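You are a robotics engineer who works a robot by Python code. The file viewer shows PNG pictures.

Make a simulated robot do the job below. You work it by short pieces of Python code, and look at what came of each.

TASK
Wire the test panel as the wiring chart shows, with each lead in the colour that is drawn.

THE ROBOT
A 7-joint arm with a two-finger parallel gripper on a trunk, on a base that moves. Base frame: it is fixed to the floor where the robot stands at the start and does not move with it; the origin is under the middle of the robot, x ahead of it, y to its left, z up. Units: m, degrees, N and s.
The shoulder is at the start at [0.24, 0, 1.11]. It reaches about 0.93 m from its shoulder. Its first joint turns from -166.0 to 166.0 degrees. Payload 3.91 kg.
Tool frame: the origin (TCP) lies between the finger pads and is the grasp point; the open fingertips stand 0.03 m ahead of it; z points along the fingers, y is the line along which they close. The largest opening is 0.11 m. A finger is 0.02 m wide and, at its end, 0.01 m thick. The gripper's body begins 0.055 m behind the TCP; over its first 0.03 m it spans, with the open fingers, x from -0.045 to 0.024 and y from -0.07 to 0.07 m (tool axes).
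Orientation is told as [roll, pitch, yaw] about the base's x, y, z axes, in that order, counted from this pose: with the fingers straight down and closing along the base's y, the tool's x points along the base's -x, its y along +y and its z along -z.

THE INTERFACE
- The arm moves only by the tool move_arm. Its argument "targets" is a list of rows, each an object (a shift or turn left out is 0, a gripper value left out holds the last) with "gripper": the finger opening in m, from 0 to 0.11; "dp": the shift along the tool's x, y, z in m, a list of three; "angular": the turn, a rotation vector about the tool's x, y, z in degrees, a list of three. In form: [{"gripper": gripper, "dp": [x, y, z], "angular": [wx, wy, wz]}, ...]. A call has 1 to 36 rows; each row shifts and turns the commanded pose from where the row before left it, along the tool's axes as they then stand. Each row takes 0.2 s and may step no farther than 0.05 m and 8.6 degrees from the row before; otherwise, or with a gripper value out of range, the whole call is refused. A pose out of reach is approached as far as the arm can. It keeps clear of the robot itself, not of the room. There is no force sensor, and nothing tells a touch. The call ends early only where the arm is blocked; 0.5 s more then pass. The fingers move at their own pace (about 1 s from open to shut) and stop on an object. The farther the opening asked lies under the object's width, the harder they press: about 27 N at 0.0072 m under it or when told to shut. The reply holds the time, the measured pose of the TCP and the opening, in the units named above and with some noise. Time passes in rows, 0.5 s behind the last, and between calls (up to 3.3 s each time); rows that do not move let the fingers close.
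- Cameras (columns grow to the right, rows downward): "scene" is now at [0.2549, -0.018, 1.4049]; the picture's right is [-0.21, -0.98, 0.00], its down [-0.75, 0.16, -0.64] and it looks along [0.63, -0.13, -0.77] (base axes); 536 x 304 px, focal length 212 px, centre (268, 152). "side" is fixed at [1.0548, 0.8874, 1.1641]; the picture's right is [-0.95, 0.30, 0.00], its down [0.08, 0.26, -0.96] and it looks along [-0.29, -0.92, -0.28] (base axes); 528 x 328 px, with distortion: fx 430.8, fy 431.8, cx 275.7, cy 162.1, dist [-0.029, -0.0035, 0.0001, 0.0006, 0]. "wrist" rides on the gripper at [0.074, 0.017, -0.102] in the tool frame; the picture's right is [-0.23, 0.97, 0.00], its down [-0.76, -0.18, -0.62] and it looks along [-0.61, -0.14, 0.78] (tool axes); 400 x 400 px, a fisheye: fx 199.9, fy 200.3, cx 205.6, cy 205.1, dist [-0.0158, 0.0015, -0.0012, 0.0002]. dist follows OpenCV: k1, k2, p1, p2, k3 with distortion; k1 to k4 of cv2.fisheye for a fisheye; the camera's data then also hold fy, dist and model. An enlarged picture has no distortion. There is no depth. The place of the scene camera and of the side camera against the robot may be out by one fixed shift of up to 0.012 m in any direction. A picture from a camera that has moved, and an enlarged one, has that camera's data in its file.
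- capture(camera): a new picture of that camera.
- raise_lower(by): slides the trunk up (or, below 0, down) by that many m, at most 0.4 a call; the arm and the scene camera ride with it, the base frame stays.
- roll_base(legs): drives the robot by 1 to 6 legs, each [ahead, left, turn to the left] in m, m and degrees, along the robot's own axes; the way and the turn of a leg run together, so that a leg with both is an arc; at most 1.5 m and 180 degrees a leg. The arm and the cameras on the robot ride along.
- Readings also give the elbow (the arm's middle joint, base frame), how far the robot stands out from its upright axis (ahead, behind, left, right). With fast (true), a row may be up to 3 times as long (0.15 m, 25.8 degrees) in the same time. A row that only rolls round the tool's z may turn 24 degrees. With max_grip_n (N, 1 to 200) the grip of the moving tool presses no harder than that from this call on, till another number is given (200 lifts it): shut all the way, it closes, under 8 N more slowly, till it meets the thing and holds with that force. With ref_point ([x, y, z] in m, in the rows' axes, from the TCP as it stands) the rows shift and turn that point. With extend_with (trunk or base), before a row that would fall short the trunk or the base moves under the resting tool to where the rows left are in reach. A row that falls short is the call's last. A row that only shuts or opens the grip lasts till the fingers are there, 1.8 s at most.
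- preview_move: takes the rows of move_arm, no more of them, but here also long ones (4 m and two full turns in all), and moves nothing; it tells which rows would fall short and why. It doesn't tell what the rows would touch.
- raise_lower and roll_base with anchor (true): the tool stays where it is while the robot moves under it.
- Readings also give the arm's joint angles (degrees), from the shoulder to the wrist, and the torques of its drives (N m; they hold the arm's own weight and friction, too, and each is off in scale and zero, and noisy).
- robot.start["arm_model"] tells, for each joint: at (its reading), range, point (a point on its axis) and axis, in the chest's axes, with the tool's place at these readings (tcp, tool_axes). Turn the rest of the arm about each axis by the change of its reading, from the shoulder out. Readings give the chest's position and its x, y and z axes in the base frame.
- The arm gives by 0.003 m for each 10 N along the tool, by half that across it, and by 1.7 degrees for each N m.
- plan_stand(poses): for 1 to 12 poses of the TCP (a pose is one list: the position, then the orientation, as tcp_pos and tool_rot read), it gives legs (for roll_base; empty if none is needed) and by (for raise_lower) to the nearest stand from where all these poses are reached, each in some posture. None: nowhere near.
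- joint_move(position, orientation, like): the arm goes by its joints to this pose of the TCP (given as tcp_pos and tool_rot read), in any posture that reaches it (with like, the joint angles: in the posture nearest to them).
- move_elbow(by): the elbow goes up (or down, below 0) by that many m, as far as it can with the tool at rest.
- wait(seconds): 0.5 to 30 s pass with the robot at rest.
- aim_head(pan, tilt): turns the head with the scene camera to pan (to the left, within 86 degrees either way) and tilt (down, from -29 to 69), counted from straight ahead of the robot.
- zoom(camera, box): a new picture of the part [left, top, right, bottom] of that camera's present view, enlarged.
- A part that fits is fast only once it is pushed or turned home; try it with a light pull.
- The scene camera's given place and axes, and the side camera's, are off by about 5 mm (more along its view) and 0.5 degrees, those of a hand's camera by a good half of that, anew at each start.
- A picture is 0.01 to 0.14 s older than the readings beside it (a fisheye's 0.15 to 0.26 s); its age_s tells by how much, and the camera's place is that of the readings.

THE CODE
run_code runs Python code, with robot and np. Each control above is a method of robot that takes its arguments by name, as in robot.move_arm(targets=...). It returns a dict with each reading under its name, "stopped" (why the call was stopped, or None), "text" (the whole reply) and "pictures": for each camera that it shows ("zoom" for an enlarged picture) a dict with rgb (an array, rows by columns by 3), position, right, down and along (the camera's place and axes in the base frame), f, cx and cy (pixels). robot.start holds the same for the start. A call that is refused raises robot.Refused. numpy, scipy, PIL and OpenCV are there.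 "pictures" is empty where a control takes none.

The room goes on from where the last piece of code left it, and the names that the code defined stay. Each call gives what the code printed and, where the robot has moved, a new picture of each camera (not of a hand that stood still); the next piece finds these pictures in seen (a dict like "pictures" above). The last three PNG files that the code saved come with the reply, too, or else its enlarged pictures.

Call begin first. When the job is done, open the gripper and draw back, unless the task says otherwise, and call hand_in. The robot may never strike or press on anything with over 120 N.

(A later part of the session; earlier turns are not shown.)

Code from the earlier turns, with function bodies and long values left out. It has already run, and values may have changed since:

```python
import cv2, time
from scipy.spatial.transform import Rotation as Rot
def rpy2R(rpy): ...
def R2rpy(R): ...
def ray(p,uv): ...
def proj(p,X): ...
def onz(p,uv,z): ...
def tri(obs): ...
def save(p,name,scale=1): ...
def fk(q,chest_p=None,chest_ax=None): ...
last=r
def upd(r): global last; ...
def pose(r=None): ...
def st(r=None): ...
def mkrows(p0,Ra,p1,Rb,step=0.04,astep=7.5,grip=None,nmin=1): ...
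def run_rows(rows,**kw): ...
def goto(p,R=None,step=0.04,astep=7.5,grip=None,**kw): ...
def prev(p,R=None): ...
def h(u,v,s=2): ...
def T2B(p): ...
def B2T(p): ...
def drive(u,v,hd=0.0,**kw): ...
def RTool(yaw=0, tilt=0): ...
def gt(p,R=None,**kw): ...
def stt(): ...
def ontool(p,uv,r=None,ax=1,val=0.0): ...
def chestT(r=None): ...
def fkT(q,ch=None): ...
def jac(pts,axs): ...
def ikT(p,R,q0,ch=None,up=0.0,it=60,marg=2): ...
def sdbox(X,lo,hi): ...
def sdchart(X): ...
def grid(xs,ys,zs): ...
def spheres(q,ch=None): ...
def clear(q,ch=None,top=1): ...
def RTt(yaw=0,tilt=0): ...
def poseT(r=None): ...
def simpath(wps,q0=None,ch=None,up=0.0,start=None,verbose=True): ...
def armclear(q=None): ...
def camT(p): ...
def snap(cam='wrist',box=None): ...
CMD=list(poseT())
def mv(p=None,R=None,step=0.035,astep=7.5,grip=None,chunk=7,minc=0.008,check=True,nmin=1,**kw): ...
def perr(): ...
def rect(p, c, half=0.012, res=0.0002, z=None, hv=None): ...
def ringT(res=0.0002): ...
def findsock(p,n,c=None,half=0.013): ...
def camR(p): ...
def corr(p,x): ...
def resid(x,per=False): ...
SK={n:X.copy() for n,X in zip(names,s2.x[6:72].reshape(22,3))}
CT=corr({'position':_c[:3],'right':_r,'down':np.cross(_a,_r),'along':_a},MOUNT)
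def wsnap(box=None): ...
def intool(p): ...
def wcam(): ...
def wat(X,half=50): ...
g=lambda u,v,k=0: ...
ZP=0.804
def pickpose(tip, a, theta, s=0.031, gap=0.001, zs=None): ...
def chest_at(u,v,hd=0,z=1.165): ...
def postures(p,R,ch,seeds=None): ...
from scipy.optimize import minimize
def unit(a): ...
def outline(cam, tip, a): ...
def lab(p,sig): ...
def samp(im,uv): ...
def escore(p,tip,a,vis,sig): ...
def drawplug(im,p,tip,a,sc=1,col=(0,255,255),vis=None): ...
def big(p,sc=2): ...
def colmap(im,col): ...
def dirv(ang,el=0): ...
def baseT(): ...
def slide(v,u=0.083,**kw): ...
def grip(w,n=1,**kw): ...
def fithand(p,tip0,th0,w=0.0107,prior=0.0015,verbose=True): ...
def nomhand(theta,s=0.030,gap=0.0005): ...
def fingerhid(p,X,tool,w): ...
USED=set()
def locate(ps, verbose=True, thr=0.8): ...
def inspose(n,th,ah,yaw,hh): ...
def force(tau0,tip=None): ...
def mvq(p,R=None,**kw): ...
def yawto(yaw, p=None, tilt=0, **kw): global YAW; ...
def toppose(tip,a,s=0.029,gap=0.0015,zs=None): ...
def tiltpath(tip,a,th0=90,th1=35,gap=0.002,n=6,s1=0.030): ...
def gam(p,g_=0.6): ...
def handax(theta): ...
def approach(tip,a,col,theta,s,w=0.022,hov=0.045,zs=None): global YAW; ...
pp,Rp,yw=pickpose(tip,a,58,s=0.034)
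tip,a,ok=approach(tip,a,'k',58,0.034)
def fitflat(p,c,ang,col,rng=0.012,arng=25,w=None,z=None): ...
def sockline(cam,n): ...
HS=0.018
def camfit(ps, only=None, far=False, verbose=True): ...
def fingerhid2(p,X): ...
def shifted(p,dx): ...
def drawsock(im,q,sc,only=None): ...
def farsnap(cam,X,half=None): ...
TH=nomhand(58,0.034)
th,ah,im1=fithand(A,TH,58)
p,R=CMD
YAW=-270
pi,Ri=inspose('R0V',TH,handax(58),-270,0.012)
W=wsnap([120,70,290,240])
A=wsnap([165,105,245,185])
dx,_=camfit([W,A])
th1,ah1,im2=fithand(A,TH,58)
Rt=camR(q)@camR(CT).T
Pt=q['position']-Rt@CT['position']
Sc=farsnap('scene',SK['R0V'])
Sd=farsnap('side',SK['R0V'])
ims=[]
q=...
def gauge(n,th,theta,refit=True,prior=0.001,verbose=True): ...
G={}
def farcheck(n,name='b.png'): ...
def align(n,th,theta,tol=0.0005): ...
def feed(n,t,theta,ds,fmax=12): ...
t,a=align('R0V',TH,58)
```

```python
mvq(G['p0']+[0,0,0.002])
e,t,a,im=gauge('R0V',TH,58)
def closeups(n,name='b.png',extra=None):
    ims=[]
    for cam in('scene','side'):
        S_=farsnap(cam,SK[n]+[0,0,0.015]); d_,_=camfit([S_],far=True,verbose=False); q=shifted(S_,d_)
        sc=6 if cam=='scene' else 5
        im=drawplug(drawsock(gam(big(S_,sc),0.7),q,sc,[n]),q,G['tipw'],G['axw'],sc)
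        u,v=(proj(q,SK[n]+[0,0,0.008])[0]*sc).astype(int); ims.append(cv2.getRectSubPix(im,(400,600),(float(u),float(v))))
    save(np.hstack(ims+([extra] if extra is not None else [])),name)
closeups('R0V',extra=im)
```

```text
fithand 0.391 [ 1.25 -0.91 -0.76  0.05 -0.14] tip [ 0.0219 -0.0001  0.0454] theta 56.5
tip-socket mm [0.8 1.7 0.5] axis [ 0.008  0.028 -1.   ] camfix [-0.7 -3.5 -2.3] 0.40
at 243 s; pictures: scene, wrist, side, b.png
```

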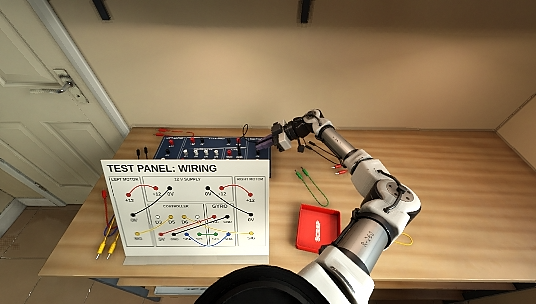

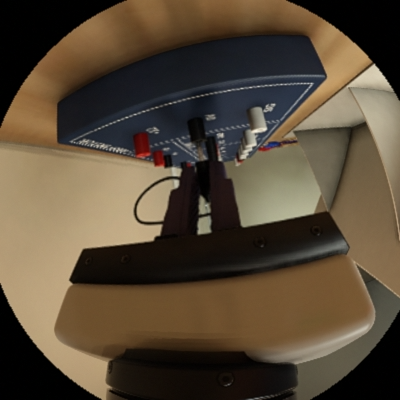

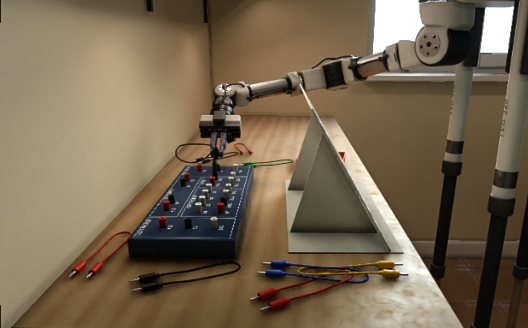

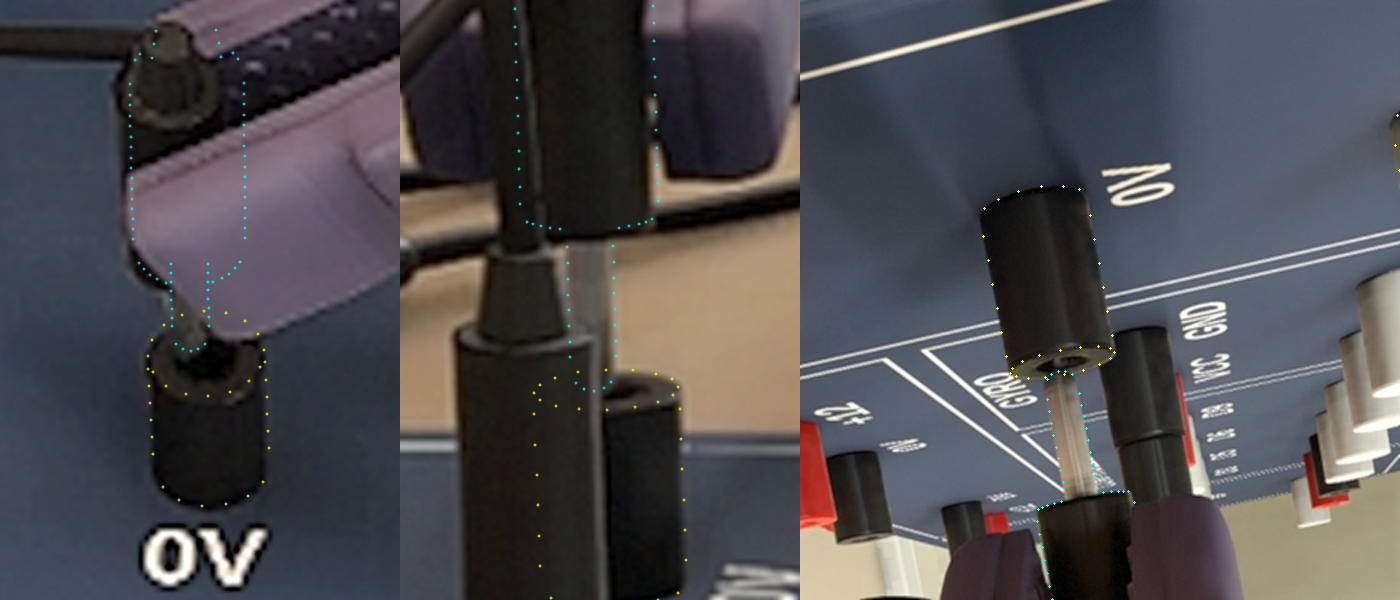

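```python
def toolhid(p,X,tool,w):
    hid=fingerhid(p,X,tool,w); P_,R_=tool; o=R_.T@(p['position']-P_); Xt=(X-P_)@R_; d=o-Xt; d/=np.linalg.norm(d,axis=1)[:,None]
    if p['cam']!='wrist':
        for t in np.arange(0.02,0.25,0.005):
            Y=Xt+d*t; hid|=(np.abs(Y[:,0])<0.024)&(np.abs(Y[:,1])<0.07)&(Y[:,2]<-0.055)&(Y[:,2]>-0.1)
    return hid
def gauge3(n,th,theta,cams=('scene','side'),refit=True,show=True):
    e,t,a,im=gauge(n,th,theta,refit=refit,verbose=False)
    Pt,Rt=G['Pt'],G['Rt']; tip0=G['tipw']; views=[]
    aw=Rt@handax(theta)
    for cam in cams:
        S_=farsnap(cam,SK[n]+[0,0,0.015]); near=[m for m in SK if np.linalg.norm(SK[m]-SK[n])<0.13]
        d_,sc_=camfit([S_],only=near,far=True,verbose=False); q=shifted(S_,d_)
        P,_,K=outline(q['position'],tip0,aw); vis=~toolhid(q,P,(Pt,Rt),0.0107)&(P[:,2]>SK[n][2]+0.0005)
        if vis.sum()>12 and sc_>0.2: views.append((q,vis))
    wv=unit(tip0-(Pt+Rt@CT['position']))
    def f(x):
        a_=Rot.from_rotvec(Rt[:,1]*np.radians(x[3]*2)).apply(aw); return tip0+x[:3]*1e-3,a_
    def cost(x,sig):
        d=x[:3];al=d@wv
        return -sum(escore(q,*f(x),vis,sig)*min(1,vis.sum()/40) for q,vis in views)+0.004*((al/1.5)**2+((d@d-al*al)/0.25**2)+(x[3]/0.8)**2)
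    best=None
    for s_ in(0,1.5,-1.5):
        x=np.r_[wv*s_,0]
        for sig in(2,1):
            o=minimize(cost,x,args=(sig,),method='Nelder-Mead',options=dict(initial_simplex=x+np.vstack([np.zeros(4),np.r_[wv,0]*0.6,np.eye(4)[[0,2,3]]*0.3 if abs(wv[0])<0.7 else np.eye(4)[[1,2,3]]*0.3]),xatol=0.03,fatol=1e-4));x=o.x
        if best is None or o.fun<best[0]: best=(o.fun,x)
    tipw,axw=f(best[1]); G.update(tipw=tipw,axw=axw,bias=tipw-tip0)
    print('  3-view',((tipw-SK[n])*1e3).round(1),'axis',axw.round(3),'bias',best[1].round(1),[(q['cam'],int(v.sum())) for q,v in views])
    ims=[]
    for q,vis in views:
        sc=5 if q['cam']=='scene' else 4
        im_=drawplug(drawsock(gam(big(q,sc),0.7),q,sc,[n]),q,tipw,axw,sc,vis=vis)
        u,v=(proj(q,SK[n]+[0,0,0.016])[0]*sc).astype(int); ims.append(cv2.getRectSubPix(im_,(300,600),(float(u),float(v))))
    if show: save(np.hstack(ims+[im]),'b.png')
    return tipw-SK[n],t,a,im
mvq(CMD[0]+[0,-0.002,0.004])
for k in range(4):
    e,t,a,im=gauge3('R0V',TH,58)
    if np.hypot(*e[:2])<0.0005 and abs(e[2]-0.002)<0.001: break
    if k<3: mvq(CMD[0]-[e[0],e[1],e[2]-0.002])
```

```text
tip-socket mm [ 0.6 -1.1  5.2] axis [ 0.005 -0.026 -1.   ] camfix [-0.4 -3.5 -2. ] 0.40
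  3-view [0.9 0.4 4.7] axis [ 0.004 -0.018 -1.   ] bias [ 0.4  1.5 -0.5  0.6] [('scene', 25), ('side', 71)]
tip-socket mm [-0.8 -0.2  2.8] axis [ 0.006  0.04  -0.999] camfix [-2.1 -3.  -2.2] 0.39
  3-view [-0.5 -0.4  2.4] axis [ 0.004 -0.014 -1.   ] bias [ 0.3 -0.2 -0.4  0.5] [('scene', 37), ('side', 73)]
tip-socket mm [ 0.3 -0.2  1.8] axis [ 0.006  0.035 -0.999] camfix [-1.  -3.  -1.2] 0.40
  3-view [ 0.2 -0.5  1.5] axis [ 0.004 -0.012 -1.   ] bias [-0.1 -0.3 -0.2  0.4] [('scene', 37), ('side', 73)]
tip-socket mm [ 0.3 -0.   1.8] axis [ 0.007  0.039 -0.999] camfix [-1.  -3.1 -1.2] 0.40
  3-view [ 0.2 -1.   1.6] axis [ 0.004 -0.024 -1.   ] bias [-0.1 -0.9 -0.2  0.8] [('scene', 37), ('side', 73)]
at 246 s; pictures: scene, wrist, side, b.png
```

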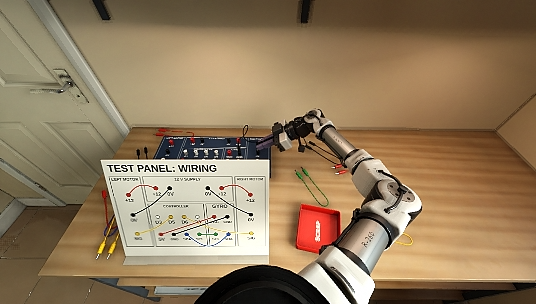

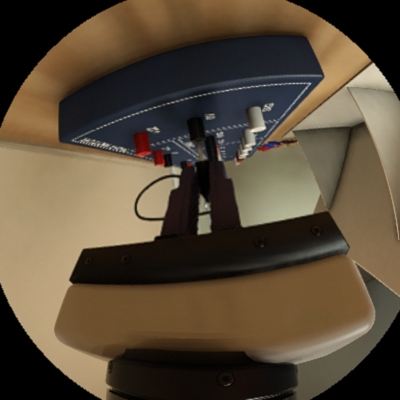

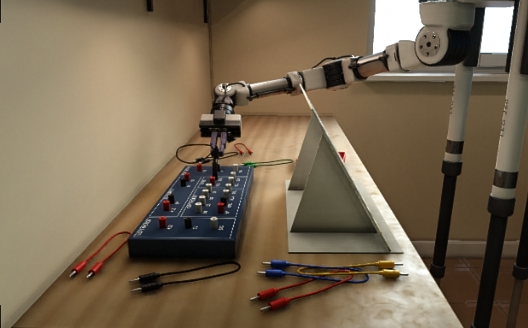

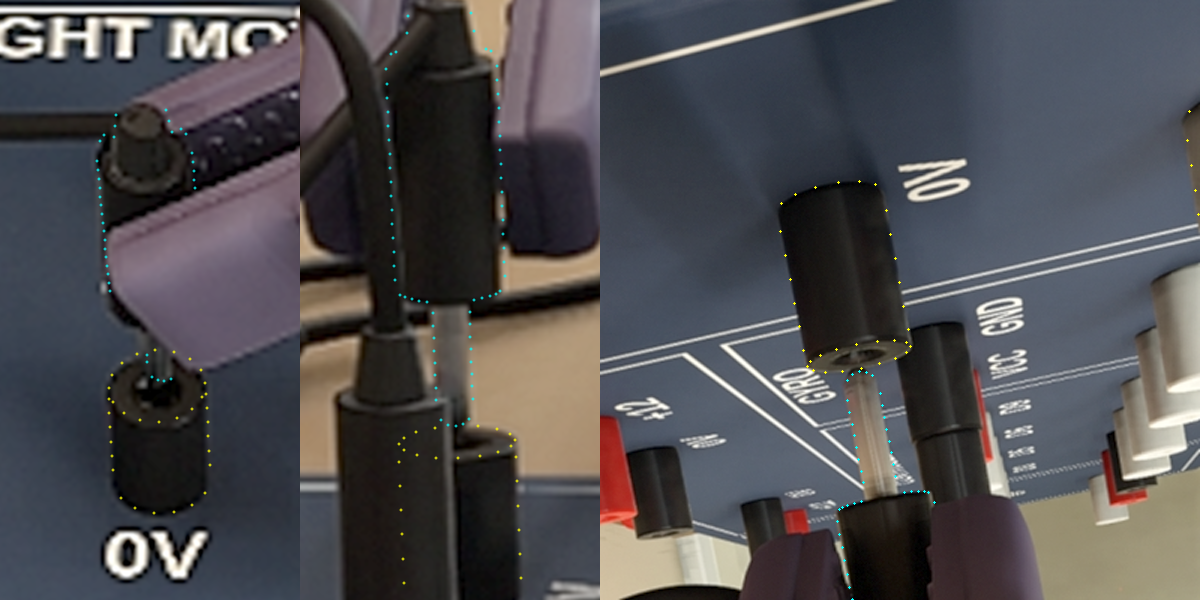

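```python
G['p0']=CMD[0]-[0,0,0.0018]; G['ims']=[im]
e=feed('R0V',t,58,[0.001,0.003,0.005,0.007,0.009],fmax=7)
```

```text
feed  1:[-0. -1.  0.] 3:[-1. -1.  3.] 5:[-2. -2.  2.] 7:[-1. -2.  4.] 9:[-2. -4.  3.]
tip-socket mm [-0.1 -0.1 -8. ] axis [ 0.003  0.001 -1.   ] camfix [-0.1 -2.6 -1.4] 0.39
at 250 s; pictures: scene, wrist, side, a.png
```

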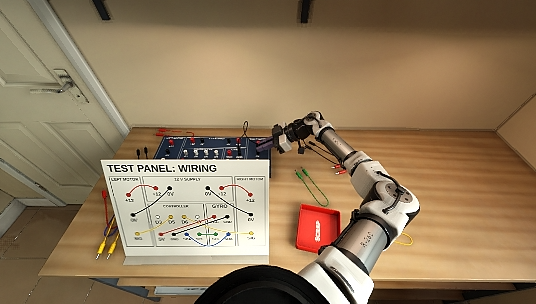

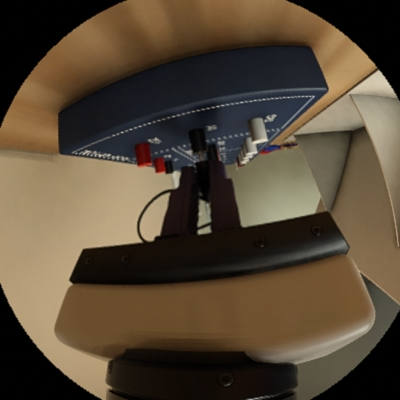

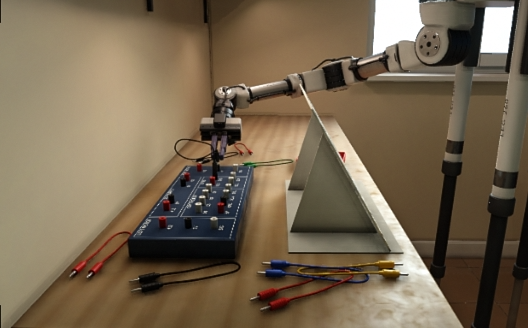

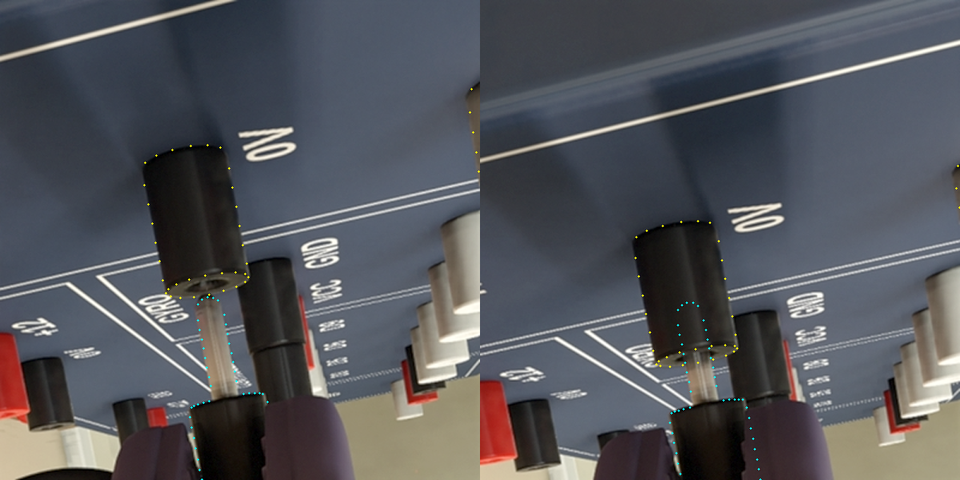

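```python
TV=np.array([0,0,0.054])
def upright(n,depth,th,theta,yaw,w=0.022):
    # the plug stands in socket n; swing the open hand from theta to upright about the plug
    off=CMD[0]+CMD[1]@th-(G['tipw']); tip=SK[n]-[0,0,depth]
    print(grip(w))
    for t_ in np.linspace(0,1,6)[1:]:
        R=RTt(yaw,theta*(1-t_)); tt=th*(1-t_)+TV*t_
        mv(tip+off*(1-t_)-R@tt,R,astep=6,minc=0.004)
def centre(n,depth,show=True):
    # centre the open upright hand on the plug that stands in socket n
    for k in range(3):
        e,_,_,im=gauge(n,TV,0,refit=False); e=e+[0,0,depth]
        if np.linalg.norm(e)<0.0007: break
        mvq(CMD[0]-e)
    if show: save(np.hstack([im,gam(big(G['W'],1.5),0.75)]),'a.png')
USED.add('R0V')
upright('R0V',0.008,t,58,-270); stt()
centre('R0V',0.008)
save(gam(farsnap('side',SK['R0V']+[0,0,0.04],60),0.8),'b.png',1.3)
```

```text
0.0219
t 255.0 T tcp [0.8922 0.0862 0.9023] z [ 0.002 -0.003 -1.   ] x [ 0.002 -1.     0.003] w 0.0219 q [35.1, 104.7, -115.2, 86.1, -72.4, 66.8, 133.9] elb [ 0.628 -0.123  1.242] wr [0.892 0.086 1.108]
tip-socket mm [-0.7 -0.8 -6.7] axis [ 0.001 -0.002 -1.   ] camfix [-1.1 -0.6  0.2] 0.47
tip-socket mm [-0.8 -0.9 -8.5] axis [ 0.001 -0.    -1.   ] camfix [-1.2 -1.4 -0.9] 0.45
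tip-socket mm [ 0.2  0.2 -7.7] axis [ 0.003 -0.    -1.   ] camfix [-0.9 -1.7 -0.2] 0.47
at 258 s; pictures: scene, wrist, side, a.png, b.png
```

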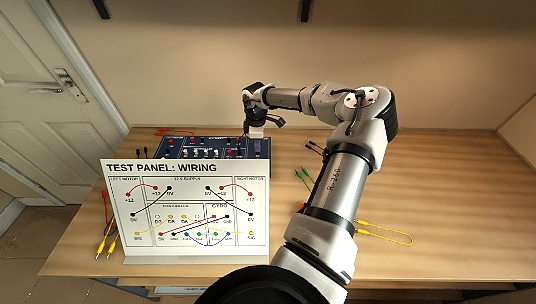

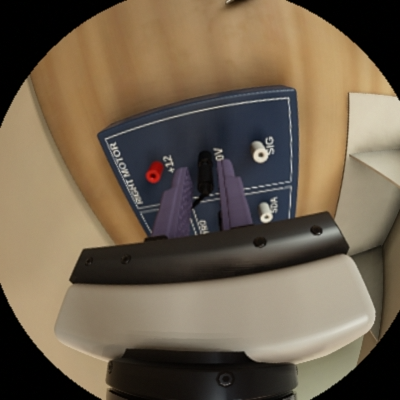

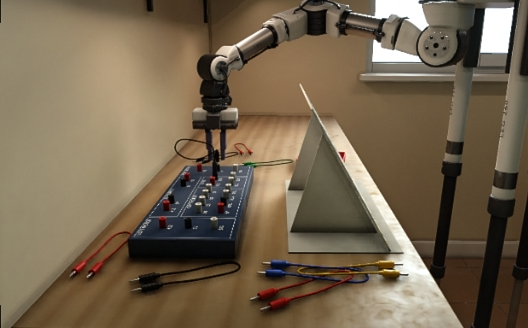

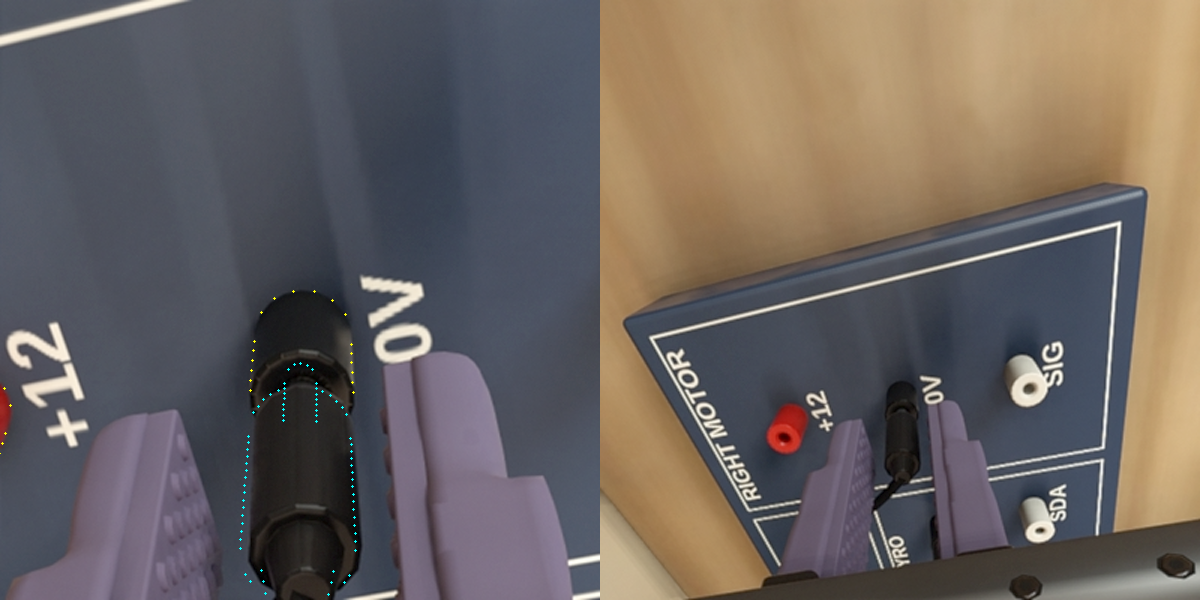

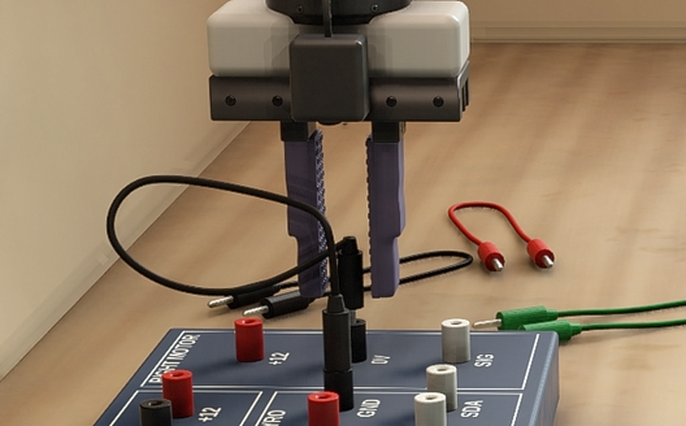

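```python
def takeout(n,depth,up=0.035):
    print(grip(0.0),grip(0.0))
    e,_,_,im=gauge(n,TV,0,refit=False)
    th=G['Rt'].T@(SK[n]-[0,0,depth]-G['Pt']); th[1]=0
    tau0=np.array(last['joint torques']); p=CMD[0].copy(); s=''
    for d in (0.003,0.006,0.009,0.013):
        mvq(p+[0,0,d]); s+=' %s'%force(tau0,SK[n]).round(0)
    print('pull',s); mv(p+[0,0,up],step=0.015); USED.discard(n); upd(robot.wait(seconds=0.5))
    A=wsnap([165,125,245,205]); t,a,im2=fithand(A,th,0,prior=0.0005); print('from socket',th)
    G['ims']=[im,gam(im2,0.75)]; save(np.hstack(G['ims']),'a.png',0.8)
    return th,t
thB,t=takeout('R0V',0.008)
yawto(-225,[0.92,0.11,1.0]); yawto(-135,[0.92,0.24,1.0]); yawto(-90,[0.85,0.325,0.97])
mv(SK['GND']+[0,0,0.012]-RTt(-90)@thB,step=0.02); stt(); print(clear(last['joint angles'],top=2))
e,t,a,im=gauge('GND',thB,0,prior=0.0005)
save(np.hstack([G['ims'][1],im,gam(big(G['W'],1.5),0.75)]),'a.png',0.8)
save(gam(farsnap('side',SK['SDA']+[0,0,0.04],60),0.8),'b.png',1.3)
```

```text
0.0109 0.0109
tip-socket mm [-0.1  0.2 -7.7] axis [ 0.002 -0.    -1.   ] camfix [-0.8 -1.8 -0.1] 0.47
pull  [ 1.  1. -3.] [-2. -0. -0.] [ 1.  0. -0.] [1. 0. 1.]
fithand 0.283 [-0.21  0.16  0.12 -0.06  0.04] tip [ 0.0005 -0.      0.0541] theta 0.2
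from socket [0.0002 0.     0.0543]
t 270.7 T tcp [0.8459 0.3282 0.9215] z [ 0.002  0.002 -1.   ] x [-0.003  1.     0.002] w 0.0109 q [12.0, 95.4, -101.7, 81.3, -82.8, 79.3, -22.2] elb [0.681 0.009 1.19 ] wr [0.846 0.328 1.127]
[(0.057, 'chart', 'elbow'), (0.139, 'panel', 'body')]
fithand 0.330 [ 0.2  -0.36  0.99  0.08 -0.14] tip [ 0.0008 -0.      0.0545] theta 2.0
tip-socket mm [ 0.6  1.1 12. ] axis [-0.004  0.035 -0.999] camfix [ 0.8  0.4 -0.3] 0.47
at 271 s; pictures: scene, wrist, side, a.png, b.png
```

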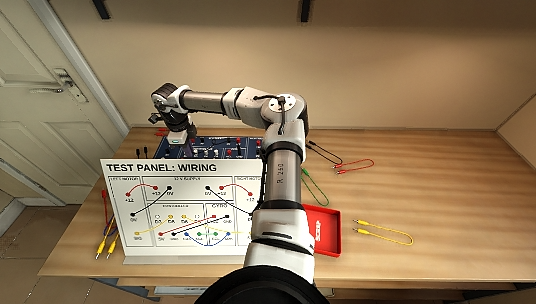

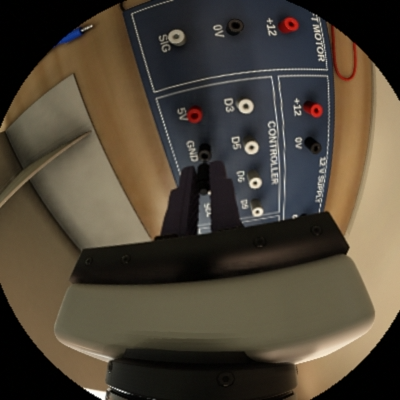

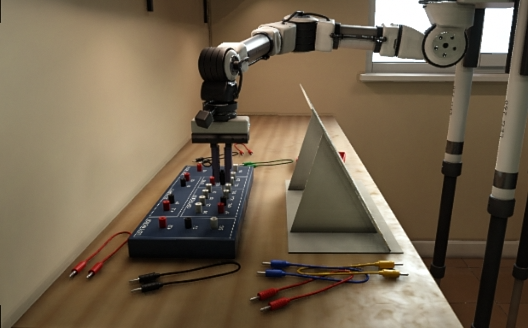

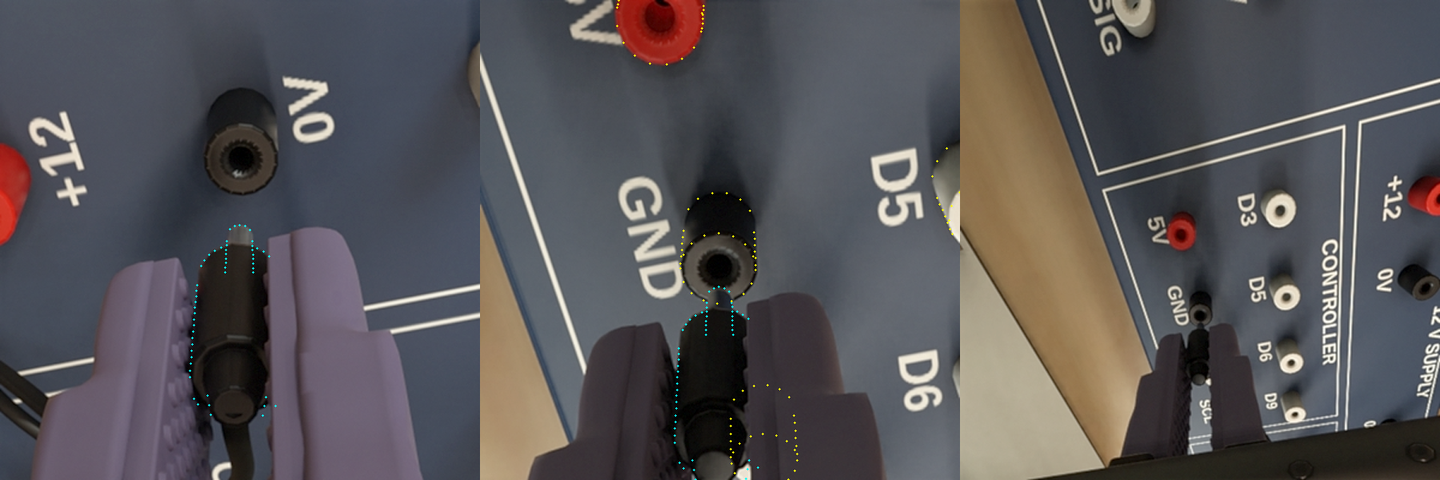

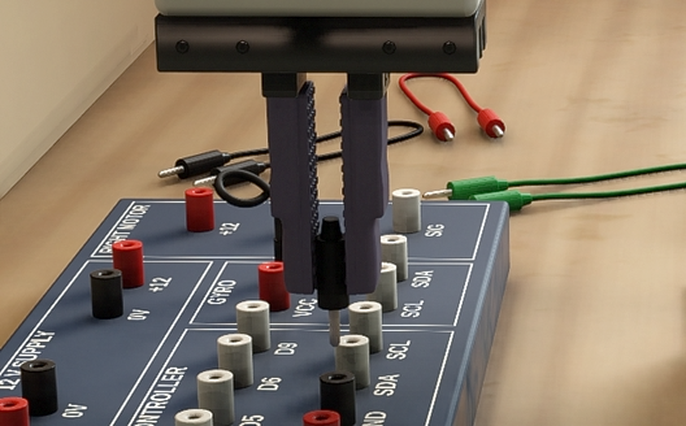

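```python
def align(n,th,theta,refit=False,hh=0.0015,tol=0.00045):
    G['ims']=[]
    for k in range(7):
        e,t,a,im=gauge(n,th,theta,refit=refit,verbose=False)
        if k==0: G['ims'].append(im)
        if np.hypot(e[0],e[1])<tol and e[2]<hh+0.0012: break
        if k==6: break
        dz=e[2]-(0.004 if e[2]>0.007 else hh); g_=1.0 if np.hypot(e[0],e[1])>0.001 or dz>0.002 else 0.7
        mvq(CMD[0]-[g_*e[0],g_*e[1],dz if abs(dz)>0.0007 else 0])
    G['ims'].append(im); G['p0']=CMD[0]-[0,0,e[2]]
    return t,a
def enter(n,th,theta,refit=False,depth=0.008):
    for att in range(4):
        t,a=align(n,th,theta,refit)
        p0=G['p0']; tau0=G['tau0']=np.array(last['joint torques']); s=''
        for d in (0.001,0.003,0.005):
            mvq(p0-[0,0,d]); F=force(tau0,SK[n]); s+=' %g:%s'%(d*1e3,F.round(0))
            if F[2]>7: break
        print('enter',s); e,_,_,im=gauge(n,t,theta,refit=False)
        if e[2]<-0.0022: break
        print('on the rim, again'); mvq(p0+[0,0,0.005])
    else: save(np.hstack(G['ims']+[im]),'a.png',0.8); raise RuntimeError('did not enter')
    while e[2]>-depth+0.001:
        mvq(CMD[0]-[0,0,min(0.004,depth+e[2])]); F=force(tau0,SK[n])
        e,_,_,im=gauge(n,t,theta,refit=False)
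        if F[2]>11: print('high force',F); break
    USED.add(n); G['ims'].append(im); save(np.hstack(G['ims'][-3:]),'a.png',0.8)
    return t,e
def home(n,t,theta):
    p0=G['p0'];tau0=G['tau0'];d=p0[2]-CMD[0][2];s=''
    while d<0.029:
        d+=0.002; mvq(p0-[0,0,d]); F=force(tau0,SK[n]); s+=' %.0f:%.0f'%(d*1e3,F[2])
        if F[2]>(14 if d>0.018 else 18): break
    print('home',s); e1,_,_,im=gauge(n,t,theta,refit=False)
    # unload, then a light pull
    zrel=p0[2]+e1[2]
    mvq([p0[0],p0[1],zrel-0.001]); mvq([p0[0],p0[1],zrel+0.0015]); F=force(tau0,SK[n]); e2,_,_,im=gauge(n,t,theta,refit=False)
    print('light pull %.1f N, moved %.1f mm'%(F[2],(e2-e1)[2]*1e3))
    mvq([p0[0],p0[1],zrel-0.002]); mvq(p0-[0,0,d-0.001]); mvq([p0[0],p0[1],zrel-0.001])
    e,_,_,im=gauge(n,t,theta,refit=False); G['ims'].append(im); save(np.hstack(G['ims'][-3:]),'a.png',0.8)
    return e
upd(robot.move_elbow(by=0.08)); stt()
t,e=enter('GND',thB,0)
e=home('GND',t,0)
save(gam(farsnap('side',SK['GND']+[0,0,0.02]),0.65),'b.png',1.3)
```

```text
t 272.2 T tcp [0.845  0.3276 0.9231] z [ 0.002  0.003 -1.   ] x [-0.002  1.     0.003] w 0.0109 q [6.3, 109.6, -121.0, 81.4, -63.4, 64.5, -26.7] elb [0.665 0.045 1.267] wr [0.846 0.328 1.128]
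tip-socket mm [ 0.6  0.2 12.4] axis [ 0.001  0.001 -1.   ] camfix [ 0.9  0.4 -0.2] 0.47
tip-socket mm [ 0.3 -0.1  3.9] axis [ 0.001 -0.001 -1.   ] camfix [ 1.   1.4 -0.9] 0.47
tip-socket mm [-0.8 -0.1  1. ] axis [ 0.     0.001 -1.   ] camfix [ 0.8  0.8 -0.9] 0.47
tip-socket mm [-0.7 -0.1  1.1] axis [ 0.     0.001 -1.   ] camfix [ 0.9  0.8 -0.9] 0.46
tip-socket mm [-0.7 -0.1  1. ] axis [ 0.     0.001 -1.   ] camfix [ 0.8  0.8 -0.8] 0.47
tip-socket mm [-0.7 -0.1  1. ] axis [ 0.  0. -1.] camfix [ 0.8  0.8 -0.8] 0.47
tip-socket mm [ 0.4 -0.3  2. ] axis [-0.    -0.001 -1.   ] camfix [ 0.1  0.9 -0.1] 0.47
enter  1:[-0. -0.  0.] 3:[-0. -2.  2.] 5:[-1. -4.  3.]
tip-socket mm [ 0.4  0.2 -4.3] axis [ 0.002 -0.004 -1.   ] camfix [ 0.8  0.8 -0.3] 0.46
tip-socket mm [ 0.4  0.1 -7.4] axis [ 0.001 -0.    -1.   ] camfix [-0.7  0.8 -0.7] 0.45
home  11:3 13:6 15:8 17:10 19:8 21:9 23:14 25:17
tip-socket mm [  0.5  -0.  -15.8] axis [ 0.004 -0.003 -1.   ] camfix [ 0.6  0.8 -1.7] 0.45
tip-socket mm [  0.4  -0.  -15.6] axis [ 0.    -0.004 -1.   ] camfix [ 0.3  0.7 -0.6] 0.45
light pull -1.7 N, moved 0.1 mm
tip-socket mm [  0.5   0.  -15.7] axis [ 0.004 -0.002 -1.   ] camfix [ 0.9  0.1 -1.5] 0.45
at 289 s; pictures: scene, wrist, side, a.png, b.png
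```

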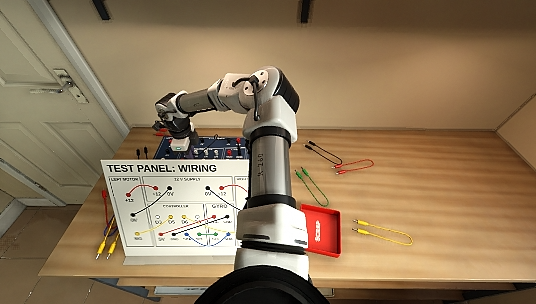

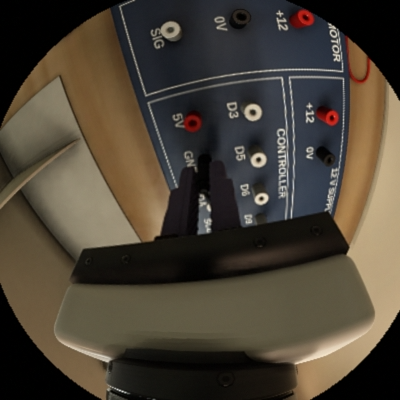

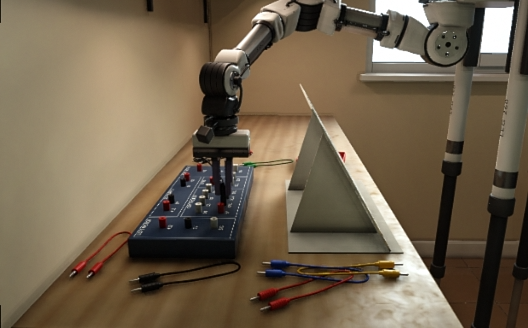

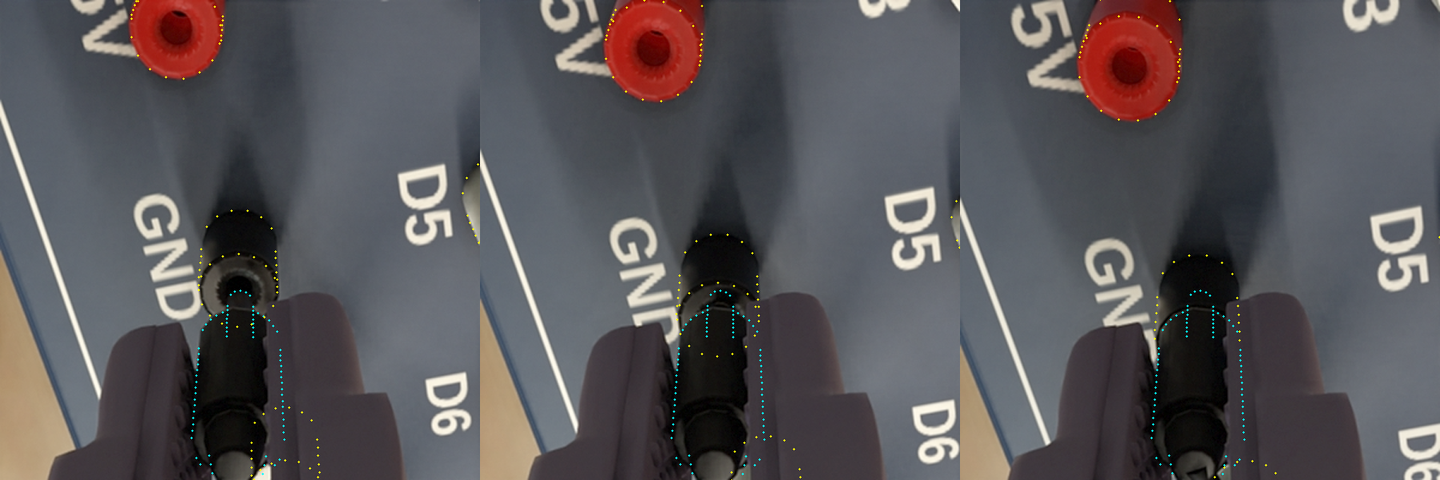

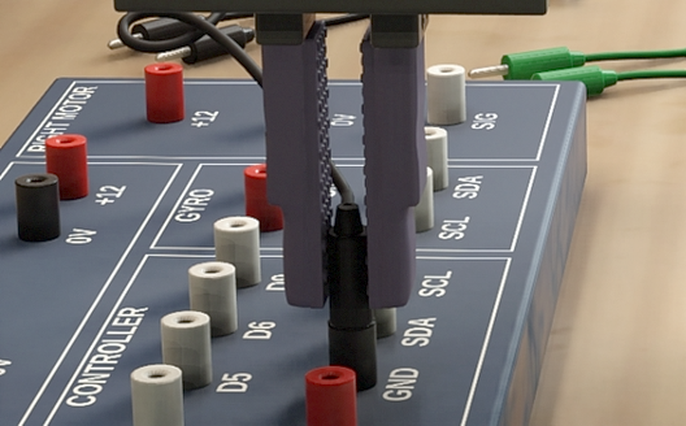

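```python
def align(n,th,theta,refit=False,hh=0.0018,tol=0.0005):
    G['ims']=[]
    for k in range(7):
        e,t,a,im=gauge(n,th,theta,refit=refit,verbose=False)
        if k==0: G['ims'].append(im)
        if np.hypot(e[0],e[1])<tol+0.00005*k and e[2]<hh+0.0015: break
        if k==6: break
        p=CMD[0]-[e[0],e[1],e[2]-hh]*np.array([1,1,1] if k<2 else [0.75,0.75,0.75])
        mvq(p+[0,0,0.008]); mvq(p,step=0.004)
    G['ims'].append(im); G['p0']=CMD[0]-[0,0,e[2]]
    return t,a
def letgo(w=0.019,up=0.10):
    print(grip(w)); p,R=CMD
    mv(p-R[:,2]*0.03+[0,0,0.005],step=0.015,minc=0.004); mv([CMD[0][0],CMD[0][1],p[2]+up],step=0.025,minc=0.004)
def survey(v,u=0.89,z=1.02,yaw=None,name='a.png'):
    if yaw is not None: yawto(yaw,[u,v,z],grip=0.11)
    else: mv([u,v,z],grip=0.11)
    upd(robot.wait(seconds=1.0)); B=wsnap([110,40,310,240]); return B
def sideview(name='b.png',box=[120,130,300,242]): save(gam(snap('side',box),0.8),name,1.5)
letgo()
B=survey(0.16); B2=survey(-0.16,u=0.85,z=1.03)
save(np.hstack([gam(big(B,2),0.8),big(B2,2)]),'a.png'); sideview()
```

```text
0.0187
at 299 s; pictures: scene, wrist, side, a.png, b.png
```

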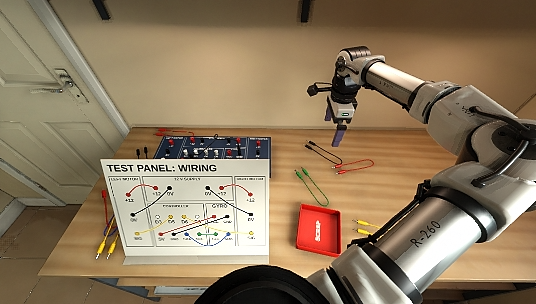

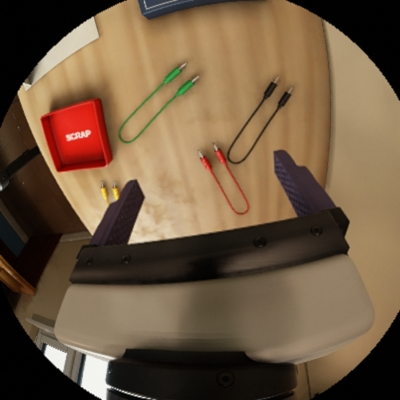

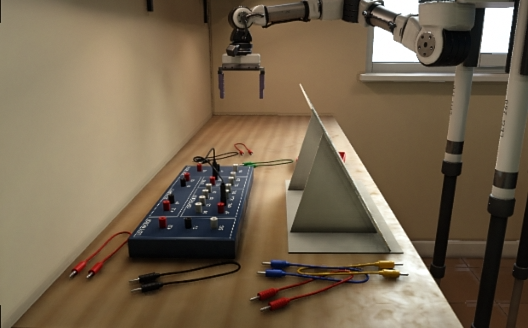

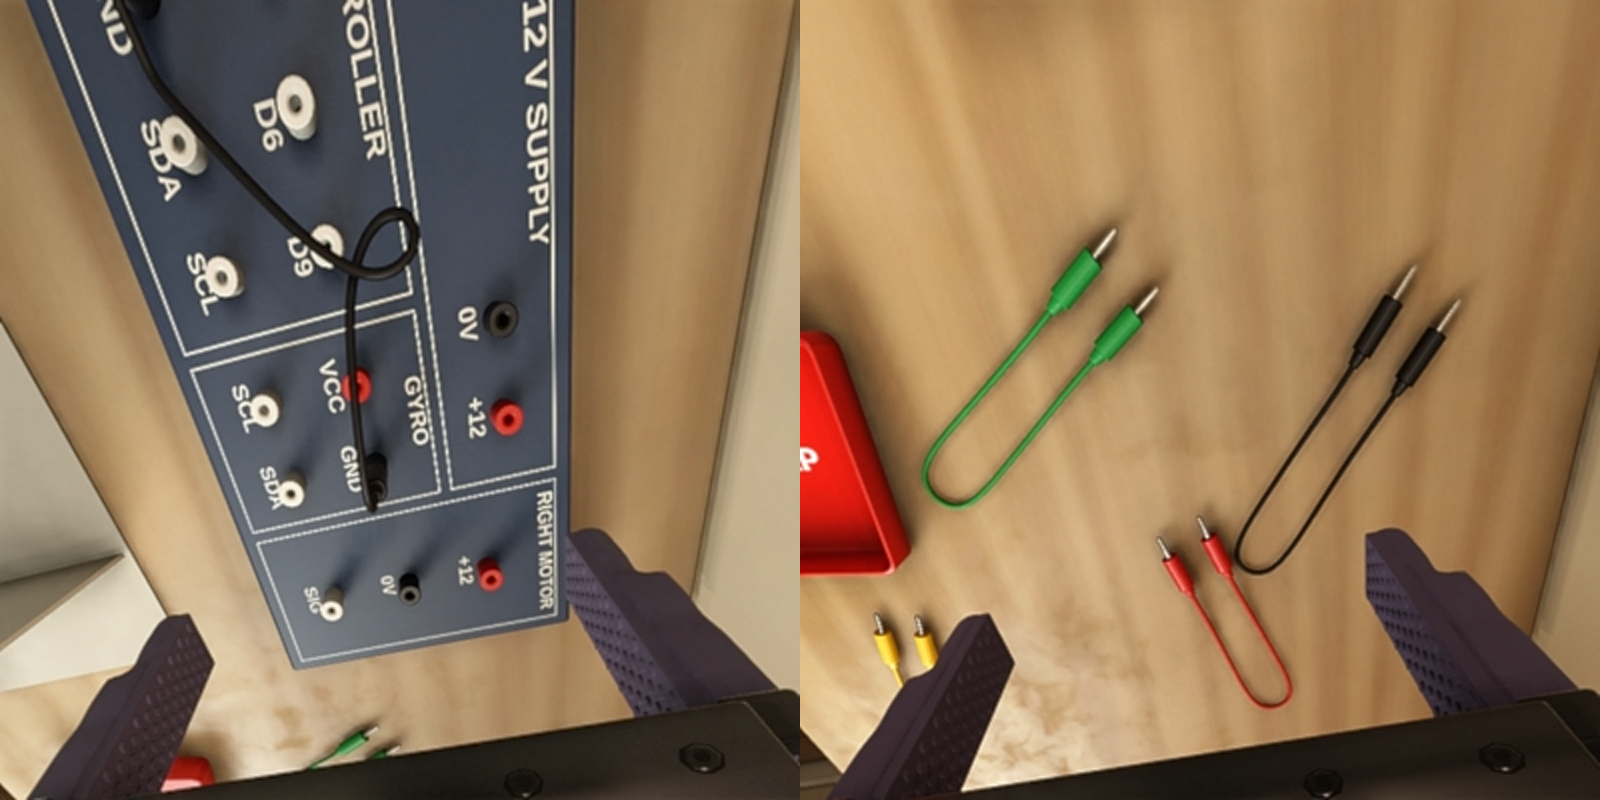

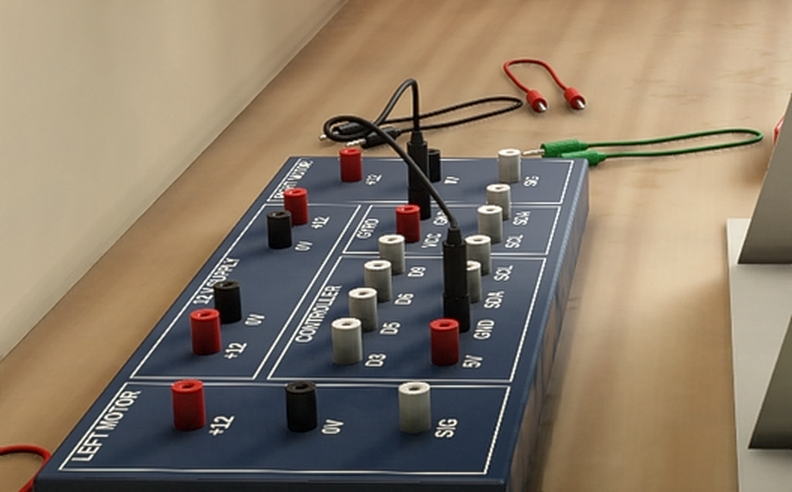

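```python
def plen(p,pts,sc=2,z=0.80):
    X=np.array([onz(p,h(u,v,sc),z) for u,v in pts]); return np.linalg.norm(np.diff(X,axis=0),axis=1).sum()
o=lambda L:[(u-800,v) for u,v in L]
print('green',plen(B2,o([(1052,310),(945,435),(925,470),(930,495),(950,505),(975,493),(1095,364)])))
print('black',plen(B2,o([(1355,365),(1255,510),(1238,550),(1245,572),(1265,571),(1290,545),(1397,393)])))
print('red',plen(B2,o([(1192,594),(1245,690),(1268,707),(1288,698),(1288,672),(1228,575)])))
PL={}
for nm,col,c_,t_ in [('g1','g',(1078,278),(1115,230)),('g2','g',(1120,333),(1157,288)),('k1','k',(1380,323),(1415,267)),('k2','k',(1422,354),(1459,299)),('r1','r',(1178,573),(1160,538)),('r2','r',(1216,554),(1200,518)),('y1','y',(885,648),(878,614)),('y2','y',(925,650),(918,616))]:
    c=onz(B2,h(c_[0]-800,c_[1]),ZP); t_=onz(B2,h(t_[0]-800,t_[1]),ZP); an=np.degrees(np.arctan2(*(t_-c)[[1,0]])); PL[nm]=(c+0.029*dirv(an),dirv(an)); print(nm,c,round(an))
Sc=snap('scene',[340,200,440,257]); save(Sc,'a.png',1.5)
```

```text
green 0.27932997523739345
black 0.2827062694090584
red 0.27644331386452287
g1 [ 0.8161 -0.0746  0.804 ] 29
g2 [ 0.83   -0.1014  0.804 ] 30
k1 [ 0.9644 -0.1279  0.804 ] 50
k2 [ 0.9867 -0.1472  0.804 ] 50
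r1 [ 0.8289 -0.2437  0.804 ] 102
r2 [ 0.8572 -0.2358  0.804 ] 102
y1 [ 0.5941 -0.2545  0.804 ] 67
y2 [ 0.6233 -0.2631  0.804 ] 70
at 299 s; pictures: a.png
```

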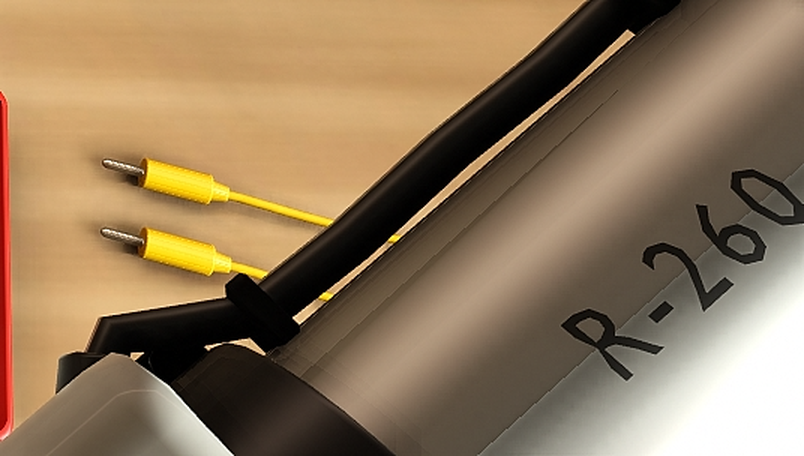

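```python
tip,a=PL['g1']; THE=45; S_=0.032
pp,Rp,yw=pickpose(tip,a,THE,s=S_); print(yw)
pi,Ri=inspose('RSIG',nomhand(THE,S_),handax(THE),-270,0.012)
simpath([([0.82,-0.1,1.0],RTt(yw)),(pp+[0,0,0.1],Rp),(pp,Rp),(pp+[0,0,0.1],Rp),([0.84,-0.05,0.95],RTt(-200,0)),([0.845,0.0,0.95],RTt(-270,0)),(pi,Ri),(pi-[0,0,0.02],Ri)])
yawto(yw,[0.82,-0.1,1.0],grip=0.021); mv(pp+[0,0,0.1],Rp); stt()
tip,a,ok=approach(tip,a,'g',THE,S_,w=0.020); print(ok); stt()
```

```text
-150.64980951294325
  sim [ 0.82 -0.1   1.  ] (0.091, 'shelf', 'wrist') err 0.0000 lim 35 [  64.  115. -106.   99.  -67.   72.   -2.] elb [ 0.5  -0.23  1.3 ]
  sim [ 0.801 -0.083  0.927] (0.098, 'chart', 'body') err 0.0000 lim 37 [  87.   99. -110.  120.  -97.   24.    6.] elb [ 0.37 -0.3   1.21]
  sim [ 0.801 -0.083  0.827] (0.026, 'tray', 'body') err 0.0000 lim 28 [  85.   88. -119.  114. -112.   20.    9.] elb [ 0.38 -0.3   1.13]
  sim [ 0.801 -0.083  0.927] (0.043, 'tray', 'body') err 0.0000 lim 30 [  87.  100. -111.  120.  -97.   22.    7.] elb [ 0.37 -0.3   1.21]
  sim [ 0.84 -0.05  0.95] (0.084, 'chart', 'body') err 0.0002 lim 37 [  56.  110. -110.   97.  -72.   69.   54.] elb [ 0.54 -0.21  1.27]
  sim [0.845 0.    0.95 ] (0.09, 'chart', 'body') err 0.0001 lim 31 [  48.  116. -116.   98.  -65.   63.  127.] elb [ 0.57 -0.17  1.31]
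  sim [0.845 0.062 0.913] (0.085, 'chart', 'body') err 0.0000 lim 33 [  60.   89. -104.   92.  -47.   57.  103.] elb [ 0.53 -0.24  1.15]
  sim [0.845 0.062 0.893] (0.081, 'panel', 'body') err 0.0000 lim 42 [  60.   87. -105.   91.  -48.   57.  102.] elb [ 0.53 -0.24  1.14]
t 303.1 T tcp [ 0.8002 -0.0822  0.9277] z [ 0.617  0.343 -0.708] x [0.617 0.348 0.706] w 0.0217 q [90.3, 88.1, -103.5, 120.7, -101.4, 34.5, 3.6] elb [ 0.35  -0.305  1.144] wr [ 0.673 -0.154  1.074]
fitflat edge 0.33 tip [ 0.8424 -0.0607  0.804 ] ang 28.3
fitflat edge 0.32 tip [ 0.8426 -0.0594  0.804 ] ang 28.3
force [ 0.1 -0.3 -0.3] (array([-1.6,  0.6,  1.2]), array([ 0.05, -0.09,  0.4 ]))
fitflat edge 0.32 tip [ 0.8416 -0.0608  0.804 ] ang 28.2
plug off nominal mm [-1.9  2.4  1.3] deg -0.1
True
t 307.4 T tcp [ 0.8003 -0.0807  0.829 ] z [ 0.621  0.34  -0.706] x [0.619 0.339 0.708] w 0.0195 q [89.1, 78.4, -112.7, 114.5, -113.4, 30.0, 3.6] elb [ 0.359 -0.296  1.078] wr [ 0.673 -0.152  0.974]
at 307 s; pictures: scene, wrist, side, a.png
```

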